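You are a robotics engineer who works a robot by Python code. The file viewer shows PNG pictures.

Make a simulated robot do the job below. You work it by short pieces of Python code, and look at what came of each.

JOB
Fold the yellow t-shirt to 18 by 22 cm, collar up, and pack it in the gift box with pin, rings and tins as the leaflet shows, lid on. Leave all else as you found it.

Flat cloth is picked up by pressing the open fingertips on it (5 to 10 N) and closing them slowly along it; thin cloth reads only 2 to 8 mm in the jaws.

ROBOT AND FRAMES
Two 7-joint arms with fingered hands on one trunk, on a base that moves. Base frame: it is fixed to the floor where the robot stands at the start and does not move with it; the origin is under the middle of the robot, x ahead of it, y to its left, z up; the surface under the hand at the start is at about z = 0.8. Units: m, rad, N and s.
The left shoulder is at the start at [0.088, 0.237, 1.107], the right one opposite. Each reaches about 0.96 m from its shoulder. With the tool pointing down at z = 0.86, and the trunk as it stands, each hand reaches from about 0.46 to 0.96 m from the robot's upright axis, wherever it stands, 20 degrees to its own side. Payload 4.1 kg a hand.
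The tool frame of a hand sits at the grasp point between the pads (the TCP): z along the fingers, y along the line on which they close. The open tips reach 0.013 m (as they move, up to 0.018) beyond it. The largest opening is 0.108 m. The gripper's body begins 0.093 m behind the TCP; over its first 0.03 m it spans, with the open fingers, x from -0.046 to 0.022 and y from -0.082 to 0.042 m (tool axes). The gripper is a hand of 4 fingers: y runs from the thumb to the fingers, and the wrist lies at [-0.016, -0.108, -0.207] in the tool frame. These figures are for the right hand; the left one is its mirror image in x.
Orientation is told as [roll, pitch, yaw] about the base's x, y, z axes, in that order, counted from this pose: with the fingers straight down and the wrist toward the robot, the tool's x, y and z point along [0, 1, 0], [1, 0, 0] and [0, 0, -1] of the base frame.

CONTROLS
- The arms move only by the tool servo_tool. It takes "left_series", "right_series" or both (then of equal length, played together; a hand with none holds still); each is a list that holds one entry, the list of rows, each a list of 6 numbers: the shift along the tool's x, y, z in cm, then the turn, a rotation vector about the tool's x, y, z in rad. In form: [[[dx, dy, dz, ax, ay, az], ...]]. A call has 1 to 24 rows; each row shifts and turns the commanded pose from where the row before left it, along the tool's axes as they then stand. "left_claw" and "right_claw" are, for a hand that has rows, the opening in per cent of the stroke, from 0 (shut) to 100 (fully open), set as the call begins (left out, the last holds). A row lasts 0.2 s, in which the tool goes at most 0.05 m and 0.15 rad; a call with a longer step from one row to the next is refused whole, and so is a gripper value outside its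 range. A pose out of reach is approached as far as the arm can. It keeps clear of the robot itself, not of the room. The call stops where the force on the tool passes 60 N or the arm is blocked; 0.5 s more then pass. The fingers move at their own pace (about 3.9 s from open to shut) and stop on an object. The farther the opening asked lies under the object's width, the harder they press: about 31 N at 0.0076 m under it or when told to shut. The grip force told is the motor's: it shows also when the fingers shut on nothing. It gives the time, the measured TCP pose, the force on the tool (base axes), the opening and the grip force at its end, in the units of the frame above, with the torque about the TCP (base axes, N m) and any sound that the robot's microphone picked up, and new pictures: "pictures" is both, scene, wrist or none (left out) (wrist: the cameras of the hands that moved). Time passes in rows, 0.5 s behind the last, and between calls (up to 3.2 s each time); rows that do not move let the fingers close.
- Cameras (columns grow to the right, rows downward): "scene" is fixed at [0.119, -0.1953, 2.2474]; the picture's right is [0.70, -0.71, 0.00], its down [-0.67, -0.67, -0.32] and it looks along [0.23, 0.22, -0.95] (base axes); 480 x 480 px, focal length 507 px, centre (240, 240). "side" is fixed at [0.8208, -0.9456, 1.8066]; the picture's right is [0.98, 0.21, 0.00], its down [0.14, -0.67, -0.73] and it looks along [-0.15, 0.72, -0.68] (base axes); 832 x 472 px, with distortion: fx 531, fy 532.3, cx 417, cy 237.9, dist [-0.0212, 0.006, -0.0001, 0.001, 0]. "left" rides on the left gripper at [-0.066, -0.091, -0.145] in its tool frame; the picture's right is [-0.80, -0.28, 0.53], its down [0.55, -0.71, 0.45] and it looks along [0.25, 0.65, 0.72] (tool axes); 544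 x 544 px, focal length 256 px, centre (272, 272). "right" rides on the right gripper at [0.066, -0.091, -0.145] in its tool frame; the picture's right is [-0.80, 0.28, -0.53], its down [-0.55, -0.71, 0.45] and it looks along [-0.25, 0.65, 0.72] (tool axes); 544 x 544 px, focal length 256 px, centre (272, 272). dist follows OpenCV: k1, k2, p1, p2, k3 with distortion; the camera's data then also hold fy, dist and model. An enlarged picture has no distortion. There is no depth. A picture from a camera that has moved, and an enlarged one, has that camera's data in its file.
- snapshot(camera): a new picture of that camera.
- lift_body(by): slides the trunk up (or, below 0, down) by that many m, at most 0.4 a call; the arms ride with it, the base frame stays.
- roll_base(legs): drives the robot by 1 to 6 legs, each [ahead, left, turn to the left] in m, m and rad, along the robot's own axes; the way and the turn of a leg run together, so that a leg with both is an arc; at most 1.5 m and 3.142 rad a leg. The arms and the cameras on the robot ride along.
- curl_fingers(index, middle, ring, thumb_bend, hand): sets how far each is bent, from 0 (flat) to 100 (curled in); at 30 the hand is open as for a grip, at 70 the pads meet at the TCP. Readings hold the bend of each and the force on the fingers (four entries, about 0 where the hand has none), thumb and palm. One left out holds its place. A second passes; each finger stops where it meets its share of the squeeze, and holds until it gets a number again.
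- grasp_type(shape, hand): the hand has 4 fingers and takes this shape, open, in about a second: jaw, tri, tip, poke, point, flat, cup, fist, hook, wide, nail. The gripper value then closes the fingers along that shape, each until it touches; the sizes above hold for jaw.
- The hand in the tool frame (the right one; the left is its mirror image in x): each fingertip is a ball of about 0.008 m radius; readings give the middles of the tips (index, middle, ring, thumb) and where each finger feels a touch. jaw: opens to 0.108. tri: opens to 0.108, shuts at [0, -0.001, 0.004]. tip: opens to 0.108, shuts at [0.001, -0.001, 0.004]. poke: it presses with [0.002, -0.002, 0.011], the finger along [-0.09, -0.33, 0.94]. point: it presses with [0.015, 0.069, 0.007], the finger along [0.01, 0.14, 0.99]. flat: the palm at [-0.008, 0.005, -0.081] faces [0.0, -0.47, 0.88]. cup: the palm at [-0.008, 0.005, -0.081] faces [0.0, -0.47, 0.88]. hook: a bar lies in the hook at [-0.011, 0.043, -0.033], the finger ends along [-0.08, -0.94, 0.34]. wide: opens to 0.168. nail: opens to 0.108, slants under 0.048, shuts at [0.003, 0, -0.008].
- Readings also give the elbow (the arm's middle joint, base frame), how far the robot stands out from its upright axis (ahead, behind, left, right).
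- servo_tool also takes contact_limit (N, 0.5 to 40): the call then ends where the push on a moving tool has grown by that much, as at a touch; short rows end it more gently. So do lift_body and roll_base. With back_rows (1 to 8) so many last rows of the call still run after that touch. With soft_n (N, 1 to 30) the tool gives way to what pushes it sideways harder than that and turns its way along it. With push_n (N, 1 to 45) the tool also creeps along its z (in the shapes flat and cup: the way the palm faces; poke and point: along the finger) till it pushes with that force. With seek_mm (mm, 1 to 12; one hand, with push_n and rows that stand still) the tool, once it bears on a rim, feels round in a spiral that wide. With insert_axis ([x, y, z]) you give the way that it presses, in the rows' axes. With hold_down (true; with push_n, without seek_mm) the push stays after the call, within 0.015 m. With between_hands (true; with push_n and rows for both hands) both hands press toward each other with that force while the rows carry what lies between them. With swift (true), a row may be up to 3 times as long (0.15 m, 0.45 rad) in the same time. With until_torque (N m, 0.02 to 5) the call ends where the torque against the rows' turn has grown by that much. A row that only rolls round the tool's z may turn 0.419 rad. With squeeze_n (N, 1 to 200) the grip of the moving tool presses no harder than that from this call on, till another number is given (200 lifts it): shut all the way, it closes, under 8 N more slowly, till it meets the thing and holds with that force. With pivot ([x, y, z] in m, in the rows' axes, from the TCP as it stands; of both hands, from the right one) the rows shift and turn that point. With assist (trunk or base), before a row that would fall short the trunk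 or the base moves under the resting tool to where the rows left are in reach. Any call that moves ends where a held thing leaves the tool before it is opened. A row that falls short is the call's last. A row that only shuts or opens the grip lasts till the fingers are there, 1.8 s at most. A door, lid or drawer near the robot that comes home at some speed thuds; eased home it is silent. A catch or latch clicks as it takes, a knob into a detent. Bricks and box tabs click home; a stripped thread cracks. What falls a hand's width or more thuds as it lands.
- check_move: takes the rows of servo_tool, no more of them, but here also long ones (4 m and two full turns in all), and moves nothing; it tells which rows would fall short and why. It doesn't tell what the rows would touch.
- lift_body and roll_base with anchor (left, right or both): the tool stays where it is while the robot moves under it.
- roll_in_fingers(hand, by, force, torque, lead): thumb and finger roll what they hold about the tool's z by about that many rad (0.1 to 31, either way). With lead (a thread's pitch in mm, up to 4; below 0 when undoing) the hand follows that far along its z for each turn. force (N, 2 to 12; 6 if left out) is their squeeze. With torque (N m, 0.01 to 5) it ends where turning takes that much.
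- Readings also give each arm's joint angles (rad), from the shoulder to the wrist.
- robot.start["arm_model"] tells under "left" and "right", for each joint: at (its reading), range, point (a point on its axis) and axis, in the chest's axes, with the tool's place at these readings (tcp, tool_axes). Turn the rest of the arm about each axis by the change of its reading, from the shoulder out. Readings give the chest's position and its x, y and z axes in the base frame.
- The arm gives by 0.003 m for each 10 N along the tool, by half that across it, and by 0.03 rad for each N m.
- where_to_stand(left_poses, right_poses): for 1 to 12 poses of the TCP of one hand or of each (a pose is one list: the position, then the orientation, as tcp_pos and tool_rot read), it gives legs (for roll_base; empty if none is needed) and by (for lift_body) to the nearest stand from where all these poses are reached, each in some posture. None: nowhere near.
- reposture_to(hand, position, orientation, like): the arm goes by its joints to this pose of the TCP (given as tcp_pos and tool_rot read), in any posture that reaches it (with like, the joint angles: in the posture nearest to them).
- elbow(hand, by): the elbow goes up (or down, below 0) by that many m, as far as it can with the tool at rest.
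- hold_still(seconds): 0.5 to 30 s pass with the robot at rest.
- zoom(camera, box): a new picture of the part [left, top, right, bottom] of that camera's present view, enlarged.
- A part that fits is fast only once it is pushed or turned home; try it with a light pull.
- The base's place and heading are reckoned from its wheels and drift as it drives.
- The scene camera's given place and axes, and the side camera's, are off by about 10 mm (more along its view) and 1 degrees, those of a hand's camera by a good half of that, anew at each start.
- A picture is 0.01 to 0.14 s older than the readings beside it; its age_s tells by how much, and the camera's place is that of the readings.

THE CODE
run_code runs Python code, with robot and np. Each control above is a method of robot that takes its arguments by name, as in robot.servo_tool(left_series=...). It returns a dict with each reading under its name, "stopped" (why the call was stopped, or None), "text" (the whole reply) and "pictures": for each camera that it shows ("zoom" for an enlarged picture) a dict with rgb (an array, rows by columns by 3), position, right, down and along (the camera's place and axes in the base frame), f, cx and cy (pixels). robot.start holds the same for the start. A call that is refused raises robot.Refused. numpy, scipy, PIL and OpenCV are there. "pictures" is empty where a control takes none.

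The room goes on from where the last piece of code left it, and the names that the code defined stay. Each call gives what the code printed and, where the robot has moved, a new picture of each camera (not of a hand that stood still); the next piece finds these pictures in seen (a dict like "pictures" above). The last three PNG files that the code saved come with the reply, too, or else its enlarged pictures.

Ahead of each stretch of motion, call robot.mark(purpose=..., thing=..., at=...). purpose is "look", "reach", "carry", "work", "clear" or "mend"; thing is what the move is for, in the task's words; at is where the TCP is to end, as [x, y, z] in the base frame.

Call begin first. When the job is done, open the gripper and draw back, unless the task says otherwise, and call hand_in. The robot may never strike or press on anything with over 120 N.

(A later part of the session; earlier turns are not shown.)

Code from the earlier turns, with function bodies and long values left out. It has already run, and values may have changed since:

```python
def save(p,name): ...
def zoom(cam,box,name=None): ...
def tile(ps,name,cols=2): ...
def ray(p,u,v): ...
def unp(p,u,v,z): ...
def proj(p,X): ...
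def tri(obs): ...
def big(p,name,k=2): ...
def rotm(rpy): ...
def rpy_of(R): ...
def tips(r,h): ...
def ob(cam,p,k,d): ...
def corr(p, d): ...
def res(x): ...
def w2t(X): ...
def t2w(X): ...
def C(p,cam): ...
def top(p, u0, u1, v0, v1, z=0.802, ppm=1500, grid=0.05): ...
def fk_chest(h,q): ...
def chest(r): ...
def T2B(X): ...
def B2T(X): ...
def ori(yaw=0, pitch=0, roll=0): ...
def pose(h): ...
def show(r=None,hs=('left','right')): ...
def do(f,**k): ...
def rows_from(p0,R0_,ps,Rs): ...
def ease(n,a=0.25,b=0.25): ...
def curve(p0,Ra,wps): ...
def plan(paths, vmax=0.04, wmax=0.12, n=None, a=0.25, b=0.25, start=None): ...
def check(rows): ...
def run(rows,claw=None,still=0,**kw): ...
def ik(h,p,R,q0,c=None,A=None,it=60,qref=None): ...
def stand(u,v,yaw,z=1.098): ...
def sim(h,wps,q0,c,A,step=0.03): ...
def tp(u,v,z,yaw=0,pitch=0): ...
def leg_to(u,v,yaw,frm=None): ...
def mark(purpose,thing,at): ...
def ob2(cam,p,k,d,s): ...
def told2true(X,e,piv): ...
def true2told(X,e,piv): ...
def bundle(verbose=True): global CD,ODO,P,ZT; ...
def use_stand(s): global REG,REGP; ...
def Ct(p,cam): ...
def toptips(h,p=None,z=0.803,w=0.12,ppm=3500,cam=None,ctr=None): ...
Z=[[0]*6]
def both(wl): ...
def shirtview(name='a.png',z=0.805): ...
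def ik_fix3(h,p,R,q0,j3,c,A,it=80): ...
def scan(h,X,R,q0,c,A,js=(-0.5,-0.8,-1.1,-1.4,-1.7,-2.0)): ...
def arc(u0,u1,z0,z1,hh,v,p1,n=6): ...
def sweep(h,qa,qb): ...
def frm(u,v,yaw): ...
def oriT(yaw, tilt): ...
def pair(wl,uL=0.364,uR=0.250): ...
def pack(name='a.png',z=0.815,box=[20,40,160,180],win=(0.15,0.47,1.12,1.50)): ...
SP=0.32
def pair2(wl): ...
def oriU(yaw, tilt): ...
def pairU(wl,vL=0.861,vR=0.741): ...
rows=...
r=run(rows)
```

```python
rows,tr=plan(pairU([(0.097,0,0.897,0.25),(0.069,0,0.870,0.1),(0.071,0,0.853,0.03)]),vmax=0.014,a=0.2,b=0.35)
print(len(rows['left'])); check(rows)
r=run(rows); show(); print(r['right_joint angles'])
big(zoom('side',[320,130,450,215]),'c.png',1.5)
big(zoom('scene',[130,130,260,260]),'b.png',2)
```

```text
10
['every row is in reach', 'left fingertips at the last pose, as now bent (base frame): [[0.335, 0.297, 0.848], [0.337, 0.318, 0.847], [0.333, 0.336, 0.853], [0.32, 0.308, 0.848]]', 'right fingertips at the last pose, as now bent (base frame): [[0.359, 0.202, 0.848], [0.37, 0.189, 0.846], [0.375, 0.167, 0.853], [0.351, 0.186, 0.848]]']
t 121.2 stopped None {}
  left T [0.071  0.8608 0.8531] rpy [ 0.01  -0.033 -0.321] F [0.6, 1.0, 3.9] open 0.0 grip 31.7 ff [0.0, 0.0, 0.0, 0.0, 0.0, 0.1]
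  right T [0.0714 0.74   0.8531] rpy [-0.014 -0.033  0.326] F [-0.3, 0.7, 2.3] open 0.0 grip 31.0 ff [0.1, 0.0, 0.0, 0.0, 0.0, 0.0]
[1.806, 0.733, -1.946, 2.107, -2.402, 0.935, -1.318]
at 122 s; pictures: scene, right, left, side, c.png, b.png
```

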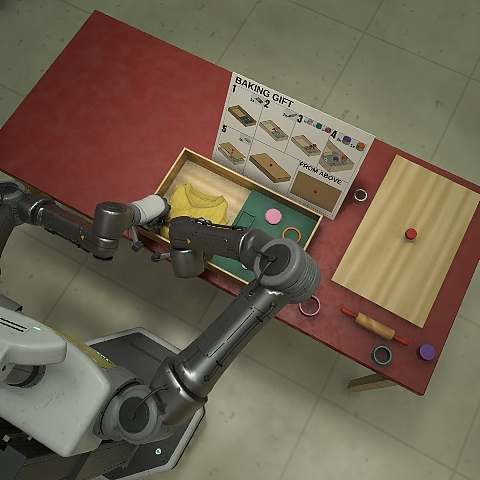

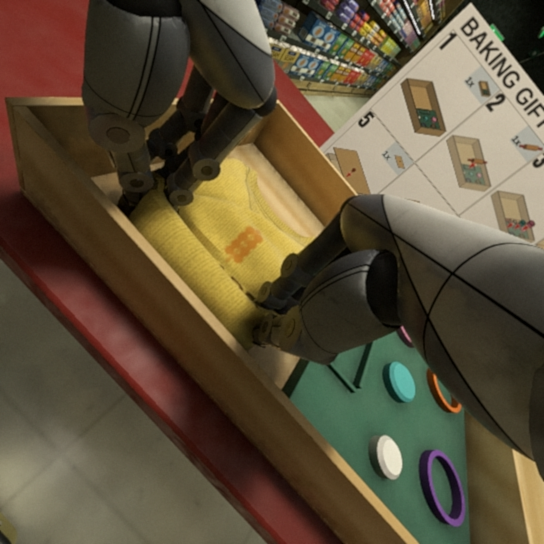

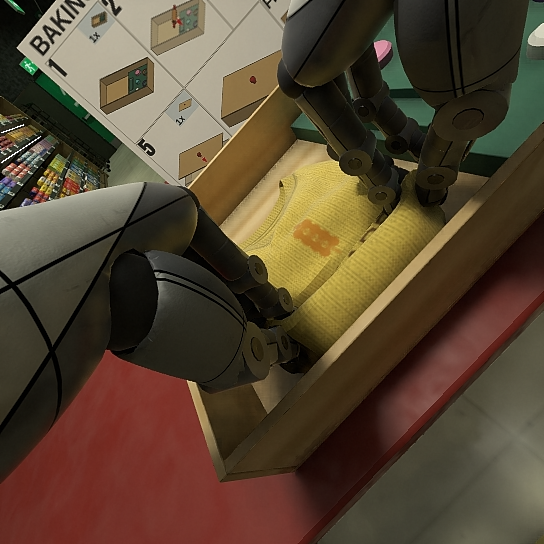

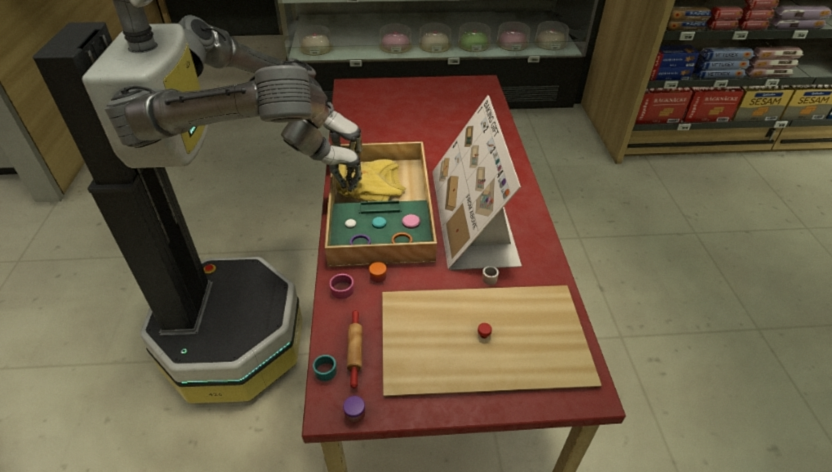

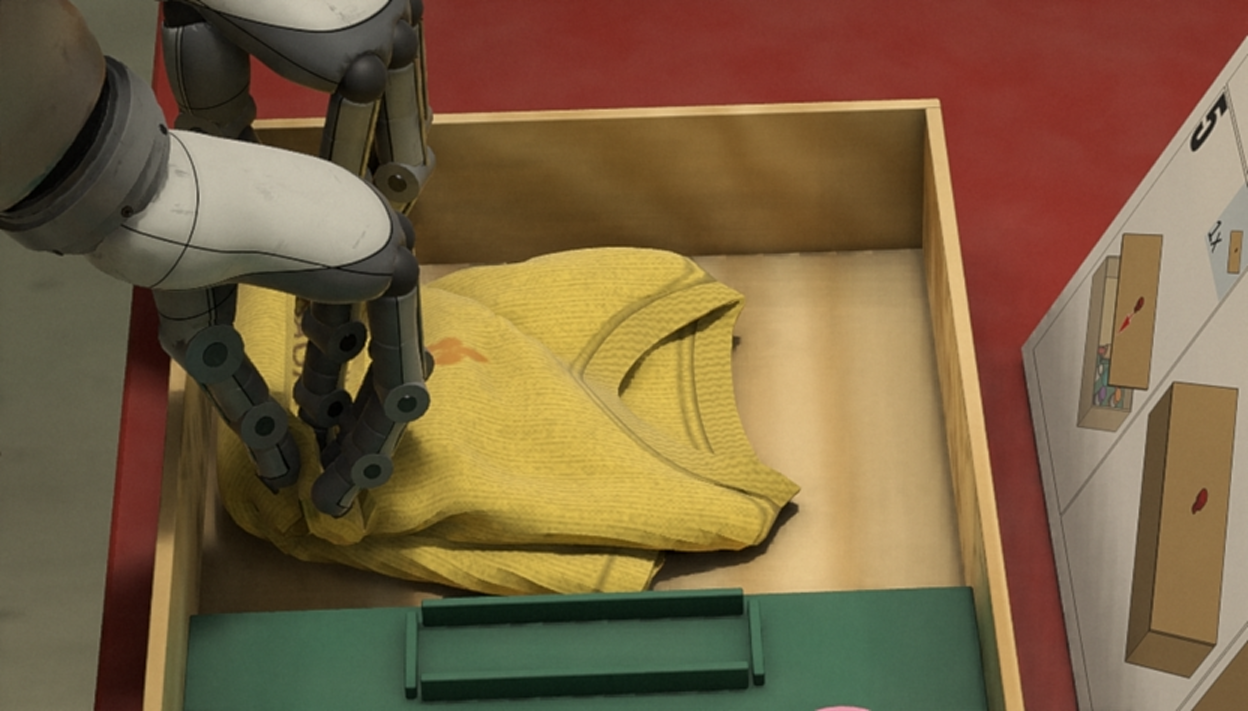

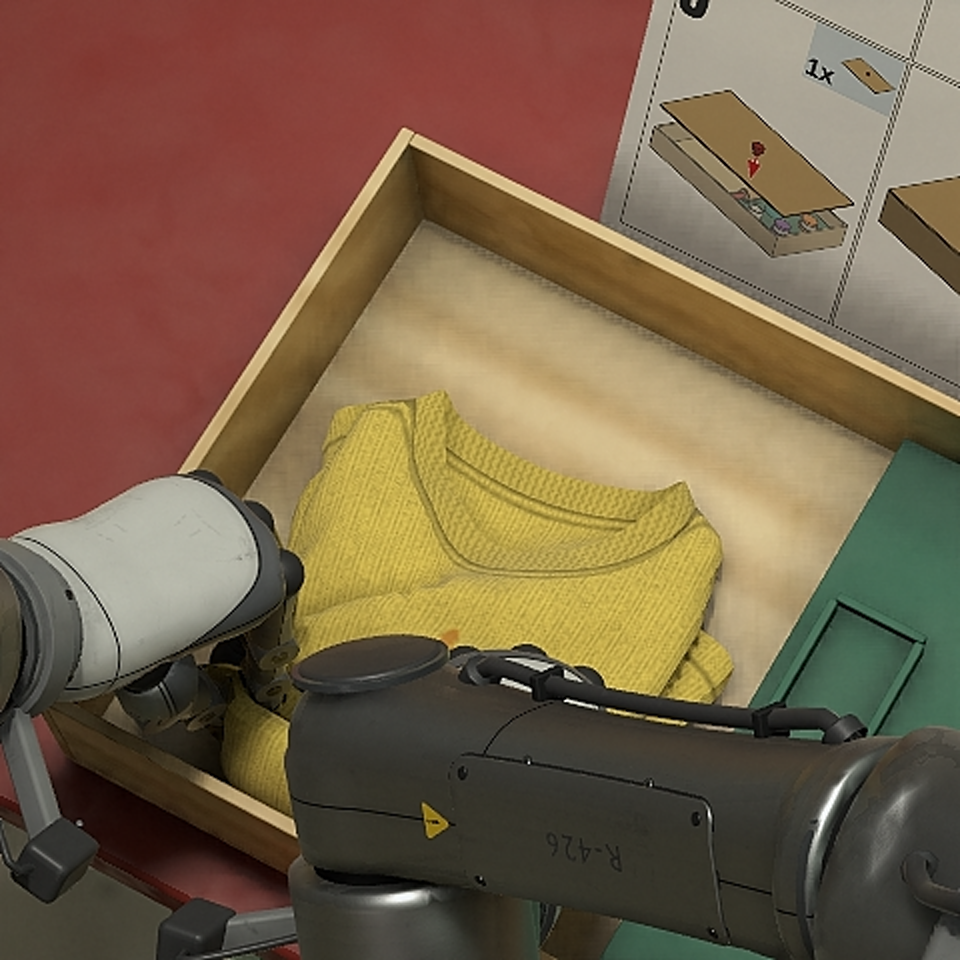

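```python
rows,tr=plan(pairU([(0.083,0,0.843,0.1),(0.098,0,0.838,0.22)]),n=7)
check(rows)
r=run(rows); show(); print(r['right_joint angles'])
def boxview(name='a.png',z=0.83):
    p=zoom('scene',[130,135,260,265]); q=zoom('side',[320,130,450,215])
    tile([top(Ct(p,'scene'),0.0,0.33,0.63,0.95,z=z,ppm=2500,grid=0.02),top(Ct(q,'side'),0.0,0.33,0.63,0.95,z=z,ppm=2500,grid=0.02)],name); return p,q
p,q=boxview(z=0.82); big(q,'c.png',1.5)
```

```text
['every row is in reach', 'left fingertips at the last pose, as now bent (base frame): [[0.362, 0.304, 0.833], [0.363, 0.325, 0.833], [0.359, 0.343, 0.84], [0.347, 0.316, 0.831]]', 'right fingertips at the last pose, as now bent (base frame): [[0.385, 0.209, 0.833], [0.395, 0.196, 0.832], [0.4, 0.174, 0.84], [0.377, 0.194, 0.832]]']
t 126.2 stopped None {}
  left T [0.0976 0.8609 0.8387] rpy [ 0.073 -0.206 -0.33 ] F [-1.2, 3.1, 5.0] open 0.0 grip 31.7 ff [0.0, 0.0, 0.1, 0.1, 0.0, 0.0]
  right T [0.0975 0.7412 0.8383] rpy [-0.073 -0.208  0.325] F [-2.1, 0.7, 3.2] open 0.0 grip 31.0 ff [0.1, 0.0, 0.0, 0.0, 0.0, 0.0]
[1.714, 0.689, -1.925, 2.129, -2.66, 1.126, -1.213]
at 126 s; pictures: scene, right, left, side, a.png, c.png
```

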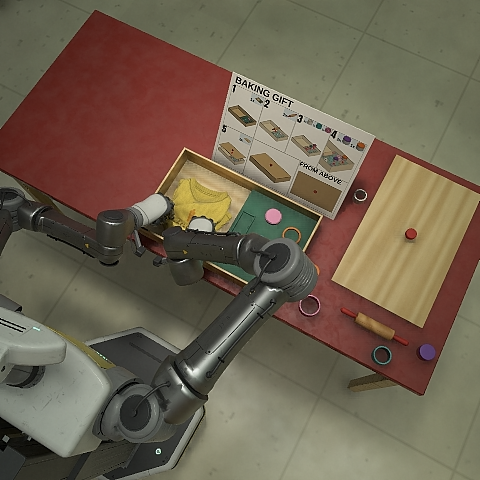

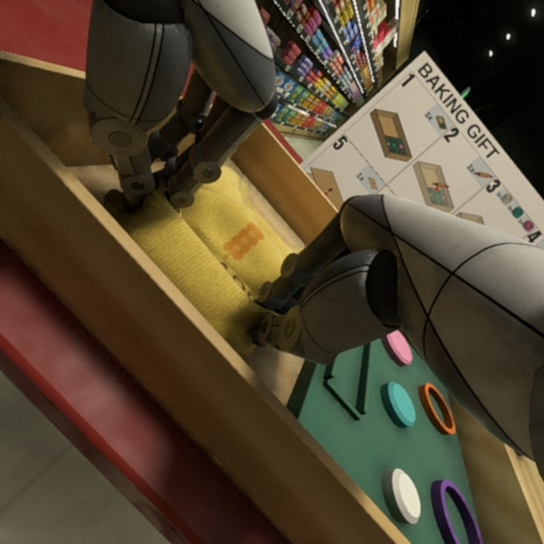

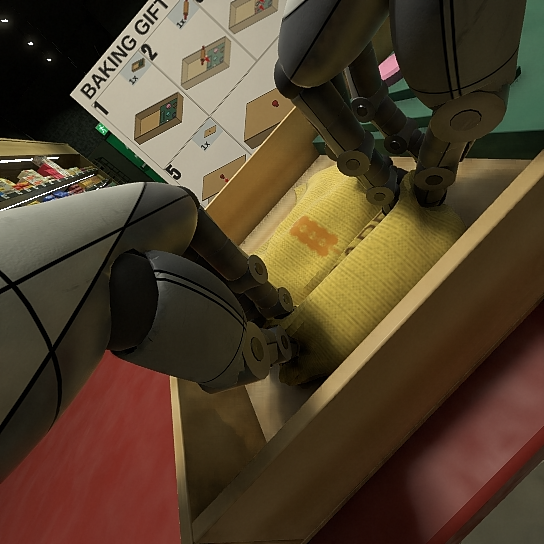

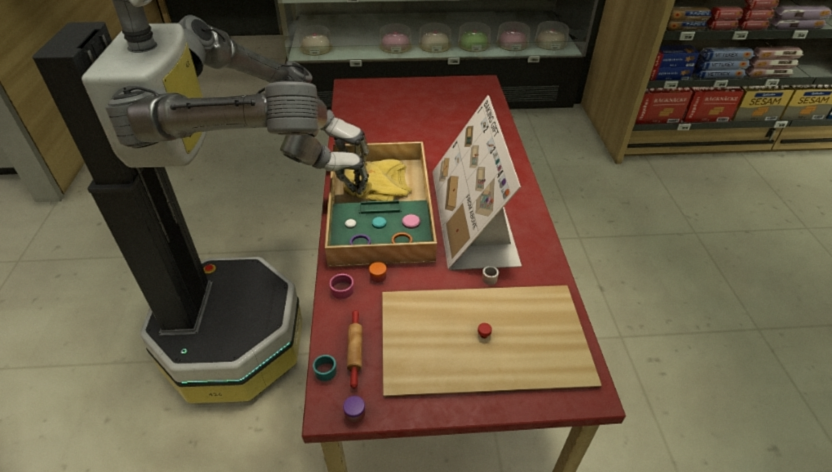

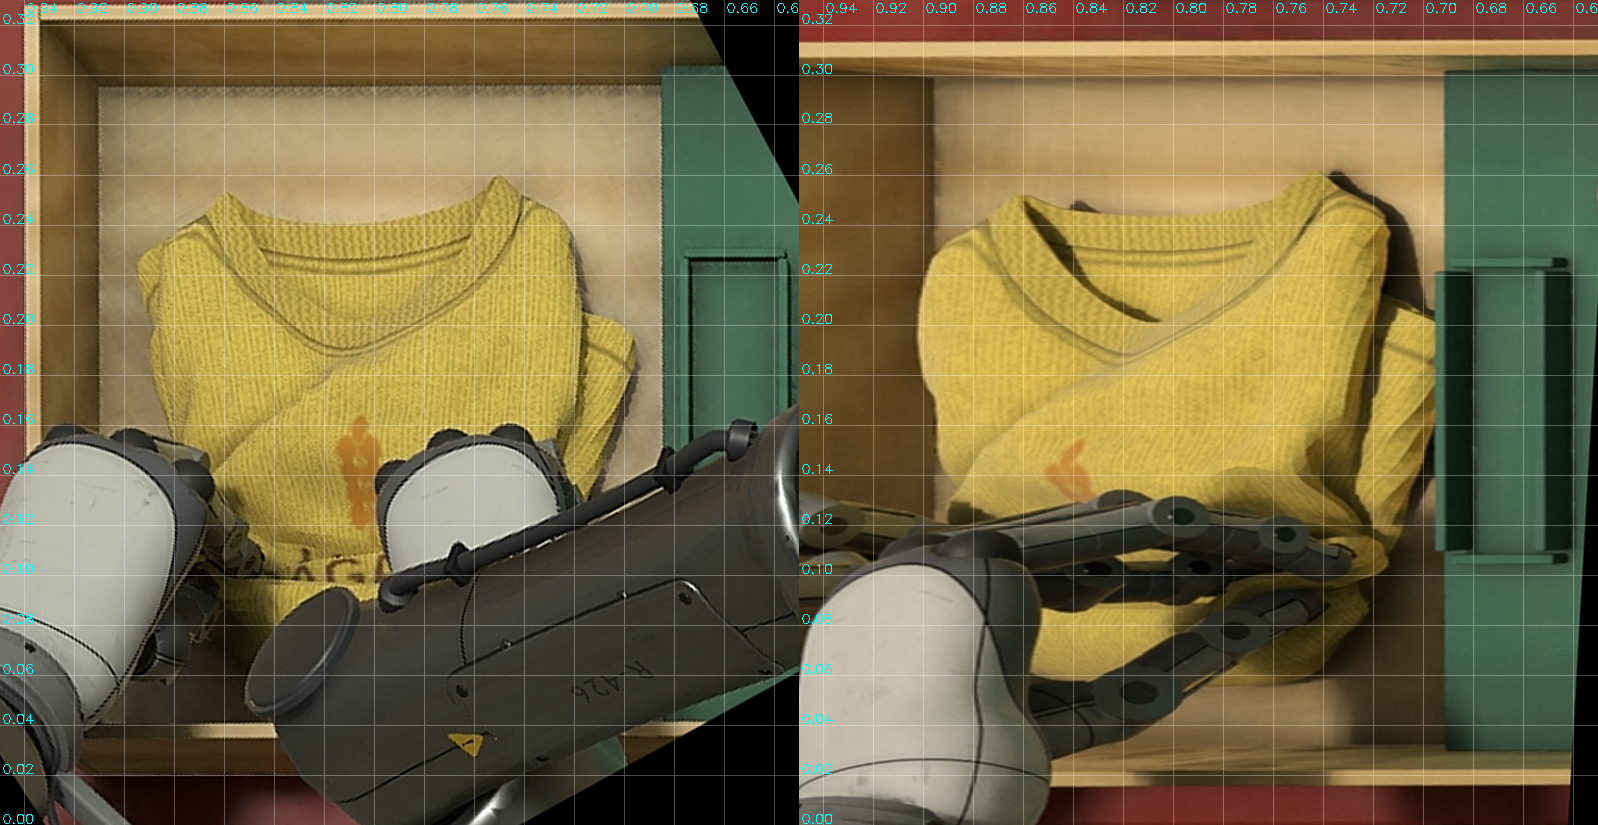

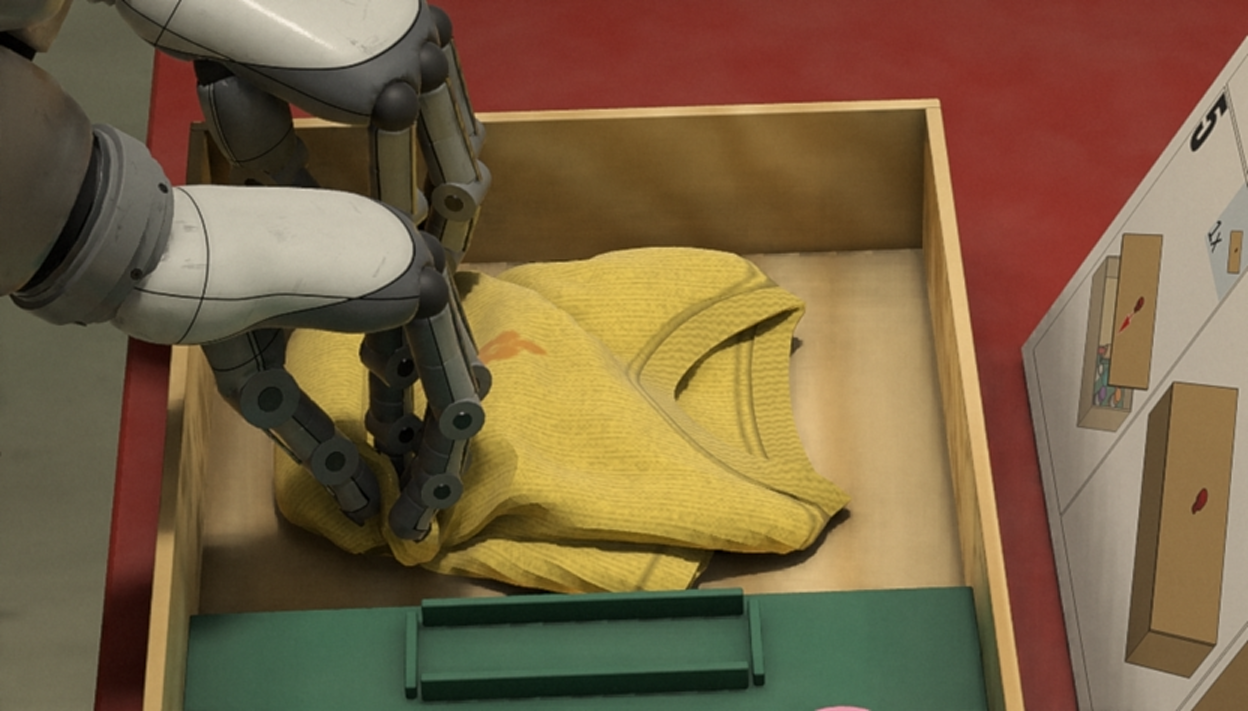

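```python
mark('clear','yellow t-shirt',T2B([0.095,0.861,0.90]))
rows,tr=plan(pairU([(0.099,0,0.86,0.18),(0.097,0,0.90,0.12)]),n=7,a=0.4)
rows={h:Z*4+r for h,r in rows.items()}
r=run(rows,claw=32); show()
p,q=boxview(z=0.82); big(q,'c.png',1.5)
```

```text
t 129.4 stopped None {}
  left T [0.0977 0.8614 0.8989] rpy [ 0.038 -0.117 -0.316] F [2.7, 2.8, 0.6] open 0.0326 grip 0.0 ff [0.1, 0.0, 0.0, 0.0, 0.0, 0.0]
  right T [0.0975 0.7401 0.8993] rpy [-0.04  -0.117  0.319] F [0.5, 0.9, -0.7] open 0.0338 grip 0.1 ff [0.0, 0.0, 0.0, 0.0, 0.1, 0.1]
at 129 s; pictures: scene, right, left, side, a.png, c.png
```

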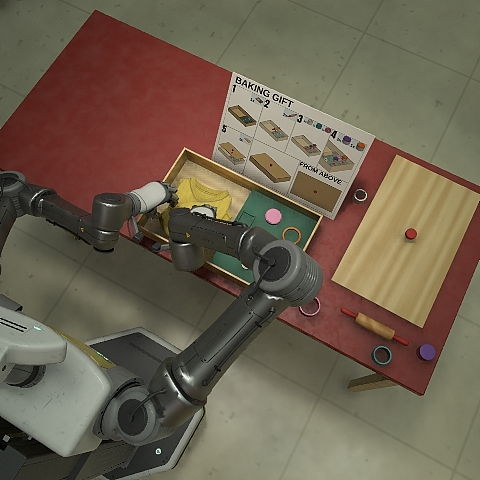

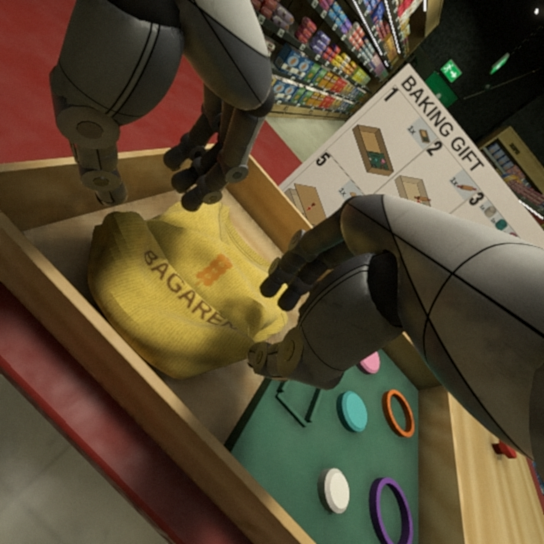

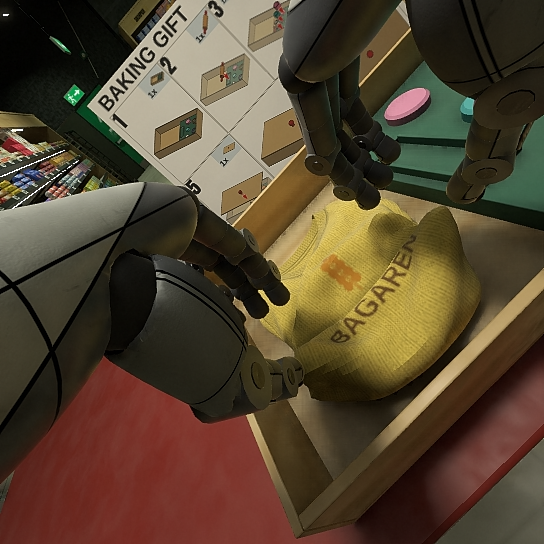

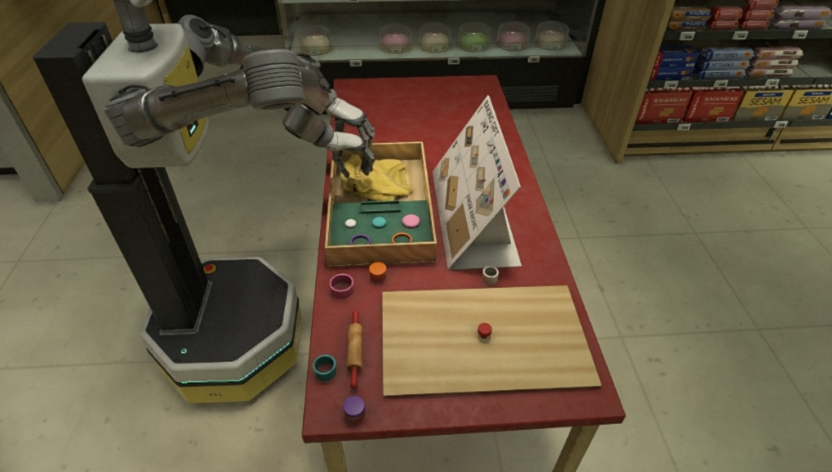

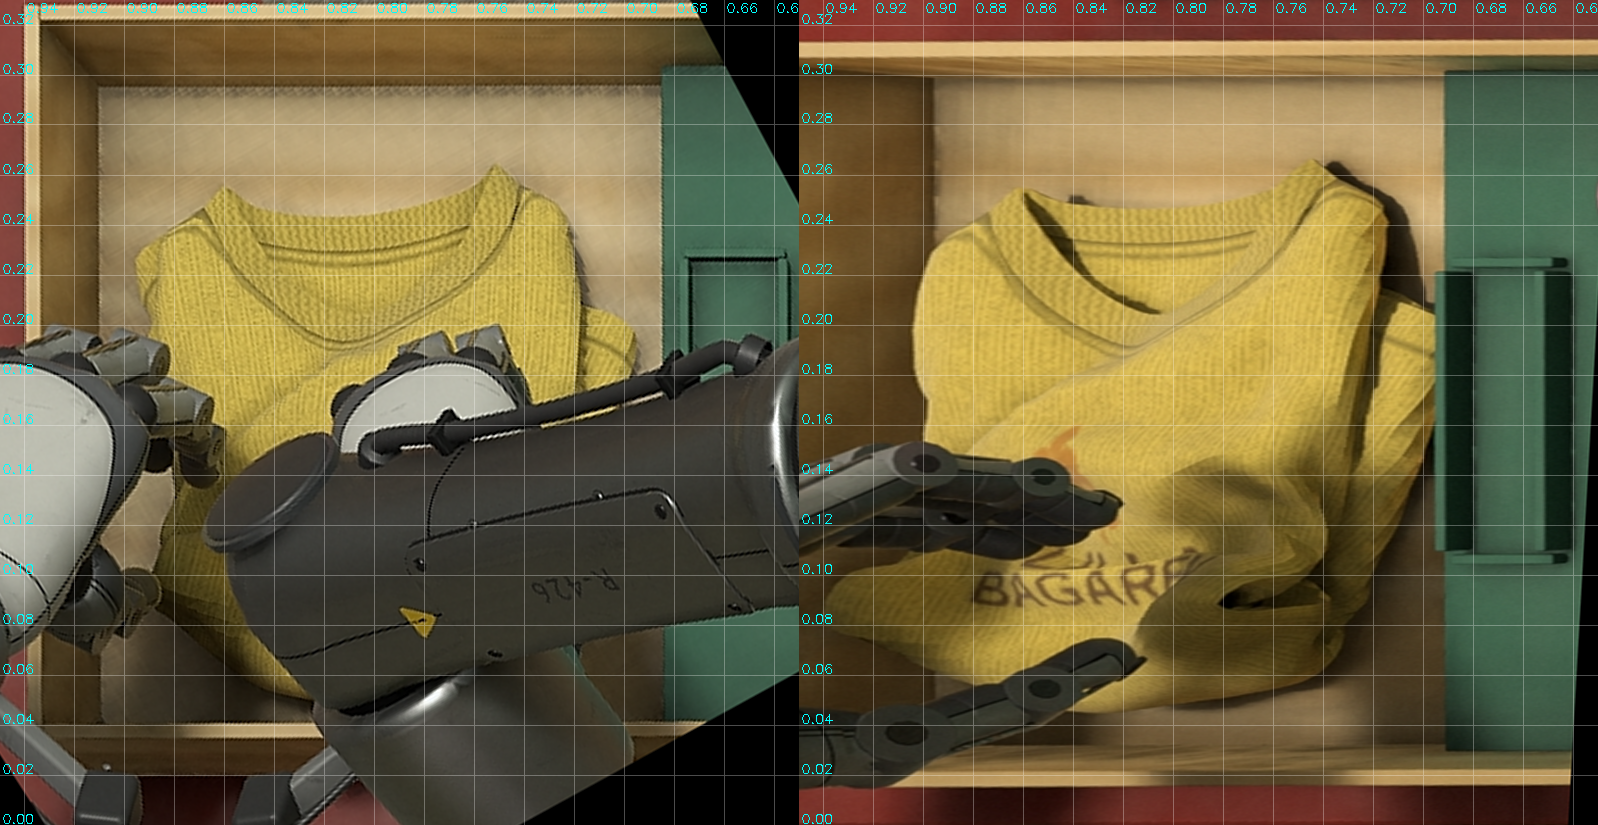

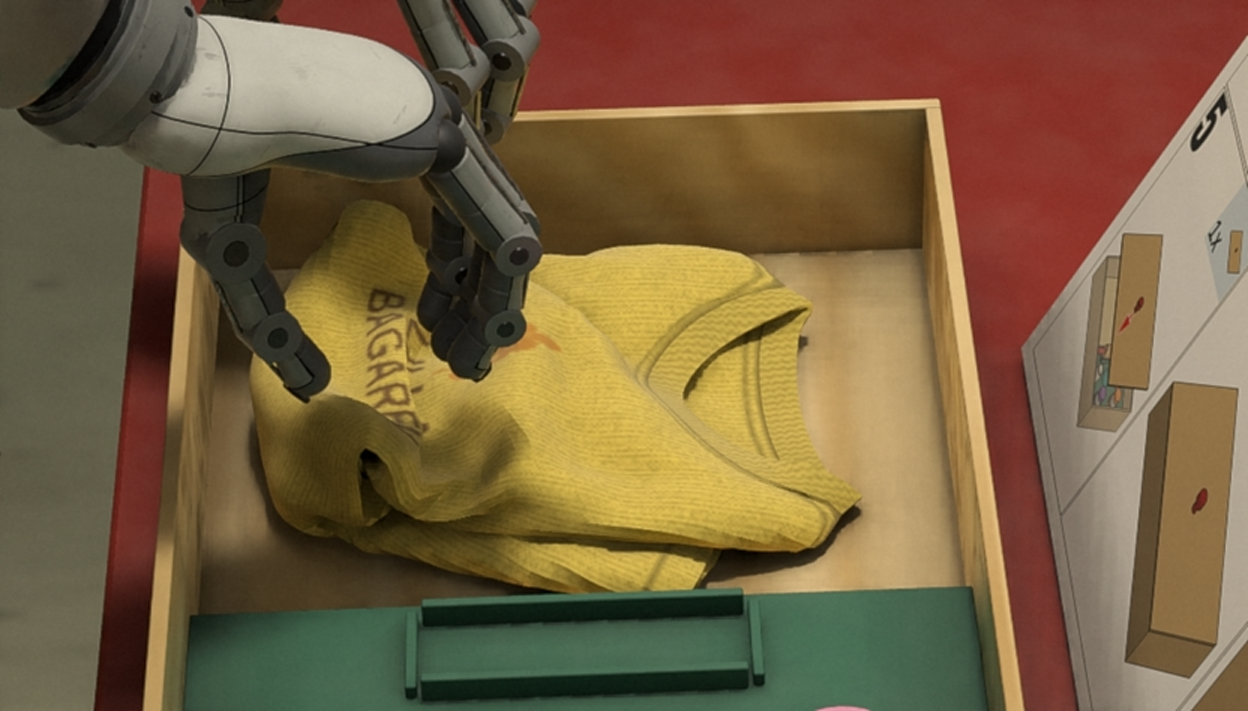

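```python
zL=zoom('left',[240,150,520,430]); zR=zoom('right',[60,150,340,430]); 
big(zL,'a.png',2); big(zR,'b.png',2)
print(w2t(tri([(Ct(q,'side'),375/1.5,200/1.5),(Ct(seen['right'],'right'),120,212)])[0]))
print(w2t(tri([(Ct(q,'side'),335/1.5,397/1.5),(Ct(seen['left'],'left'),440,207)])[0]))
print('B',w2t(tri([(Ct(q,'side'),385/1.5,298/1.5),(Ct(seen['left'],'left'),341,338),(Ct(seen['right'],'right'),152,258)])[0]))
print('wheat',w2t(tri([(Ct(seen['left'],'left'),343,274),(Ct(seen['right'],'right'),214,269)])[0]))
```

```text
[0.0925 0.8757 0.8626]
[0.0847 0.7356 0.8798]
B [0.0956 0.8381 0.8455]
wheat [0.1289 0.7997 0.8542]
at 129 s; pictures: a.png, b.png
```

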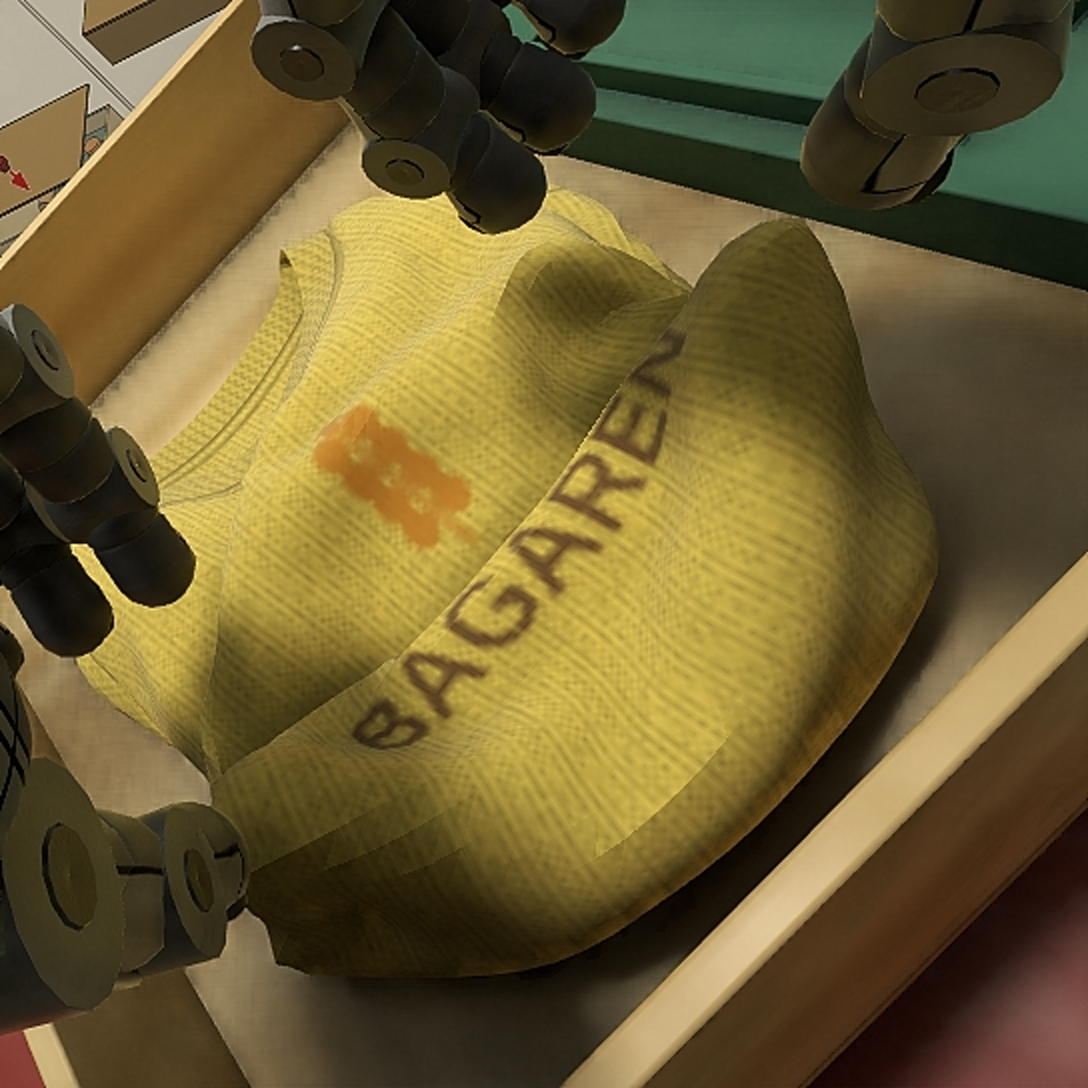

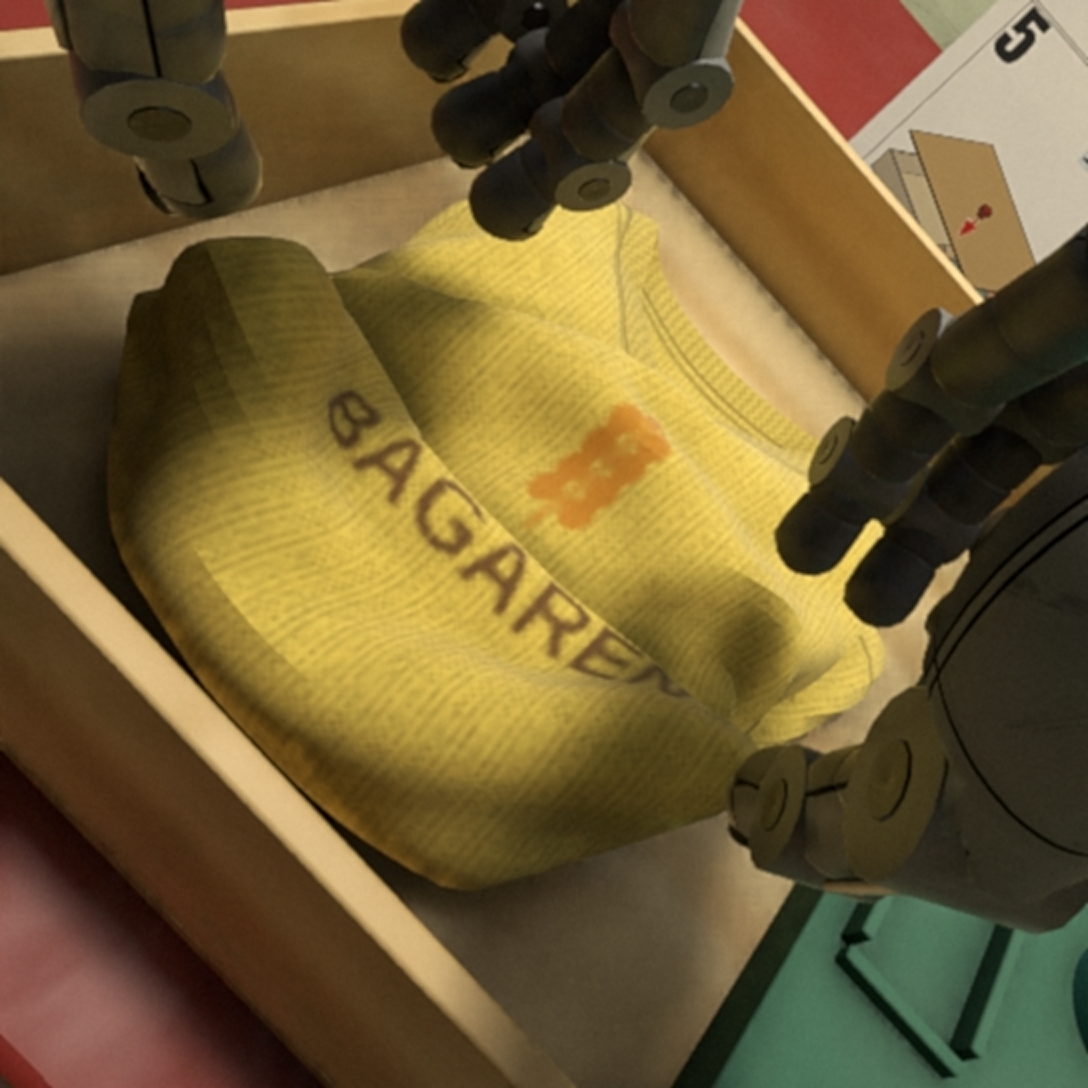

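```python
FT={'left':np.array([0.0097,0.0608,0.0041]),'right':np.array([-0.011,0.0621,0.0035])}
TAU=-0.28
def byfinger(wl):
    o={'left':[],'right':[]}
    for u,vl,vr,z,t in wl:
        for h,v,y in(('left',vl,-SP),('right',vr,SP)):
            R=oriU(y,t); o[h].append((T2B([u,v,z])-R@FT[h],R))
    return o
w1=byfinger([(0.135,0.858,0.745,0.905,-0.1),(0.128,0.860,0.742,0.878,TAU)])
w2=byfinger([(0.120,0.861,0.741,0.853,TAU),(0.092,0.864,0.738,0.838,TAU),(0.064,0.868,0.735,0.825,TAU)])
rows1,tr=plan(w1,n=10)
rows2,tr=plan(w2,vmax=0.009,start={h:w1[h][-1] for h in w1})
print(len(rows1['left']),len(rows2['left']))
allr={h:rows1[h]+rows2[h] for h in rows1}
print(robot.check_move(**{h+'_series':[x] for h,x in allr.items()})['text'])
for h in w2:
    for X,R in w1[h]+w2[h]: print(h,'thumb',B2T(X+R@np.array([0.007 if h=='left' else -0.007,-0.061,0.0025])))
```

```text
10 12
every row is in reach
left fingertips at the last pose, as now bent (base frame): [[0.286, 0.298, 0.836], [0.288, 0.316, 0.834], [0.29, 0.335, 0.837], [0.239, 0.313, 0.849]]
right fingertips at the last pose, as now bent (base frame): [[0.313, 0.182, 0.836], [0.322, 0.166, 0.835], [0.333, 0.151, 0.837], [0.278, 0.146, 0.85]]
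left thumb [0.0193 0.8938 0.9182]
left thumb [0.0165 0.8958 0.9117]
left thumb [0.0085 0.8968 0.8867]
left thumb [-0.0195  0.8998  0.8717]
left thumb [-0.0475  0.9038  0.8587]
right thumb [0.0176 0.7101 0.9178]
right thumb [0.0148 0.7071 0.9116]
right thumb [0.0068 0.7061 0.8866]
right thumb [-0.0212  0.7031  0.8716]
right thumb [-0.0492  0.7001  0.8586]
at 129 s; pictures: scene, side
```

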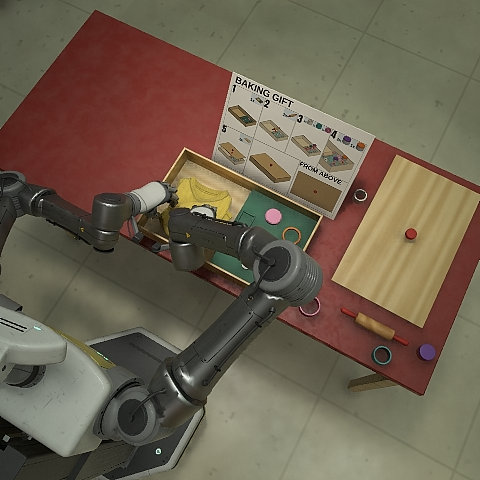

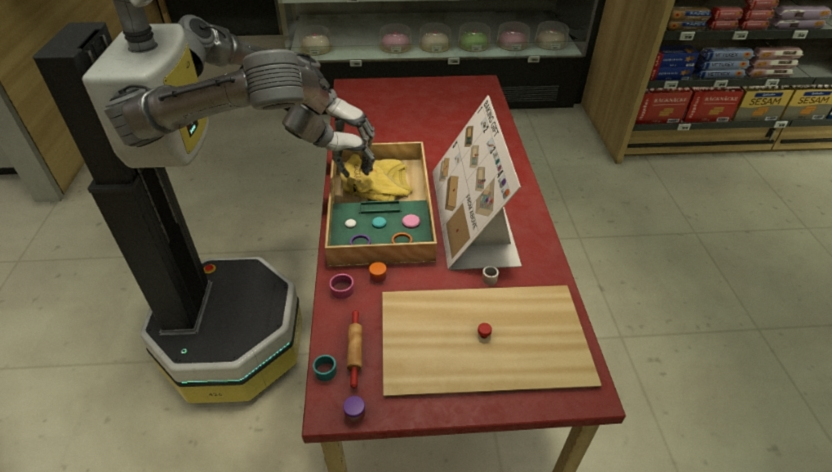

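```python
def byfinger(wl):
    o={'left':[],'right':[]}
    for u,vl,vr,zl,zr,t in wl:
        for h,v,z,y in(('left',vl,zl,-SP),('right',vr,zr,SP)):
            R=oriU(y,t); o[h].append((T2B([u,v,z])-R@FT[h],R))
    return o
w1=byfinger([(0.132,0.862,0.743,0.900,0.905,-0.12),(0.122,0.866,0.739,0.872,0.882,TAU)])
w2=byfinger([(0.110,0.868,0.737,0.858,0.869,TAU),(0.085,0.870,0.735,0.850,0.857,TAU),(0.068,0.871,0.734,0.837,0.840,TAU),(0.063,0.872,0.733,0.823,0.823,TAU)])
rows1,tr=plan(w1,n=10,b=0.05)
rows2,tr=plan(w2,vmax=0.009,start={h:w1[h][-1] for h in w1},a=0.05)
allr={h:rows1[h]+rows2[h] for h in rows1}; print(len(allr['left'])); check(allr)
mark('work','yellow t-shirt',w2['left'][-1][0])
r=run(allr,claw=100); show(); print(B2T(tips(r,'left')),B2T(tips(r,'right')))
p,q=boxview(z=0.82); big(q,'c.png',1.5)
```

```text
22
['every row is in reach', 'left fingertips at the last pose, as now bent (base frame): [[0.284, 0.302, 0.834], [0.286, 0.32, 0.832], [0.288, 0.339, 0.835], [0.237, 0.317, 0.847]]', 'right fingertips at the last pose, as now bent (base frame): [[0.312, 0.18, 0.834], [0.322, 0.163, 0.833], [0.333, 0.149, 0.835], [0.277, 0.144, 0.848]]']
t 134.3 stopped None {}
  left T [0.0057 0.882  0.8444] rpy [-0.091  0.26  -0.333] F [1.1, 3.4, 4.3] open 0.1038 grip 0.0 ff [0.1, 0.1, 0.0, 0.0, 0.1, 0.1]
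  right T [0.0041 0.7237 0.8447] rpy [0.094 0.263 0.337] F [0.2, 0.4, 2.7] open 0.1038 grip 0.0 ff [0.0, 0.0, 0.1, 0.0, 0.0, 0.0]
[[ 0.0581  0.8538  0.8267]
 [ 0.0638  0.8719  0.8239]
 [ 0.0702  0.8888  0.8241]
 [-0.0478  0.9079  0.857 ]] [[ 0.0567  0.7529  0.8258]
 [ 0.0609  0.7334  0.8234]
 [ 0.069   0.7172  0.8251]
 [-0.0501  0.6979  0.8574]]
at 135 s; pictures: scene, right, left, side, a.png, c.png
```

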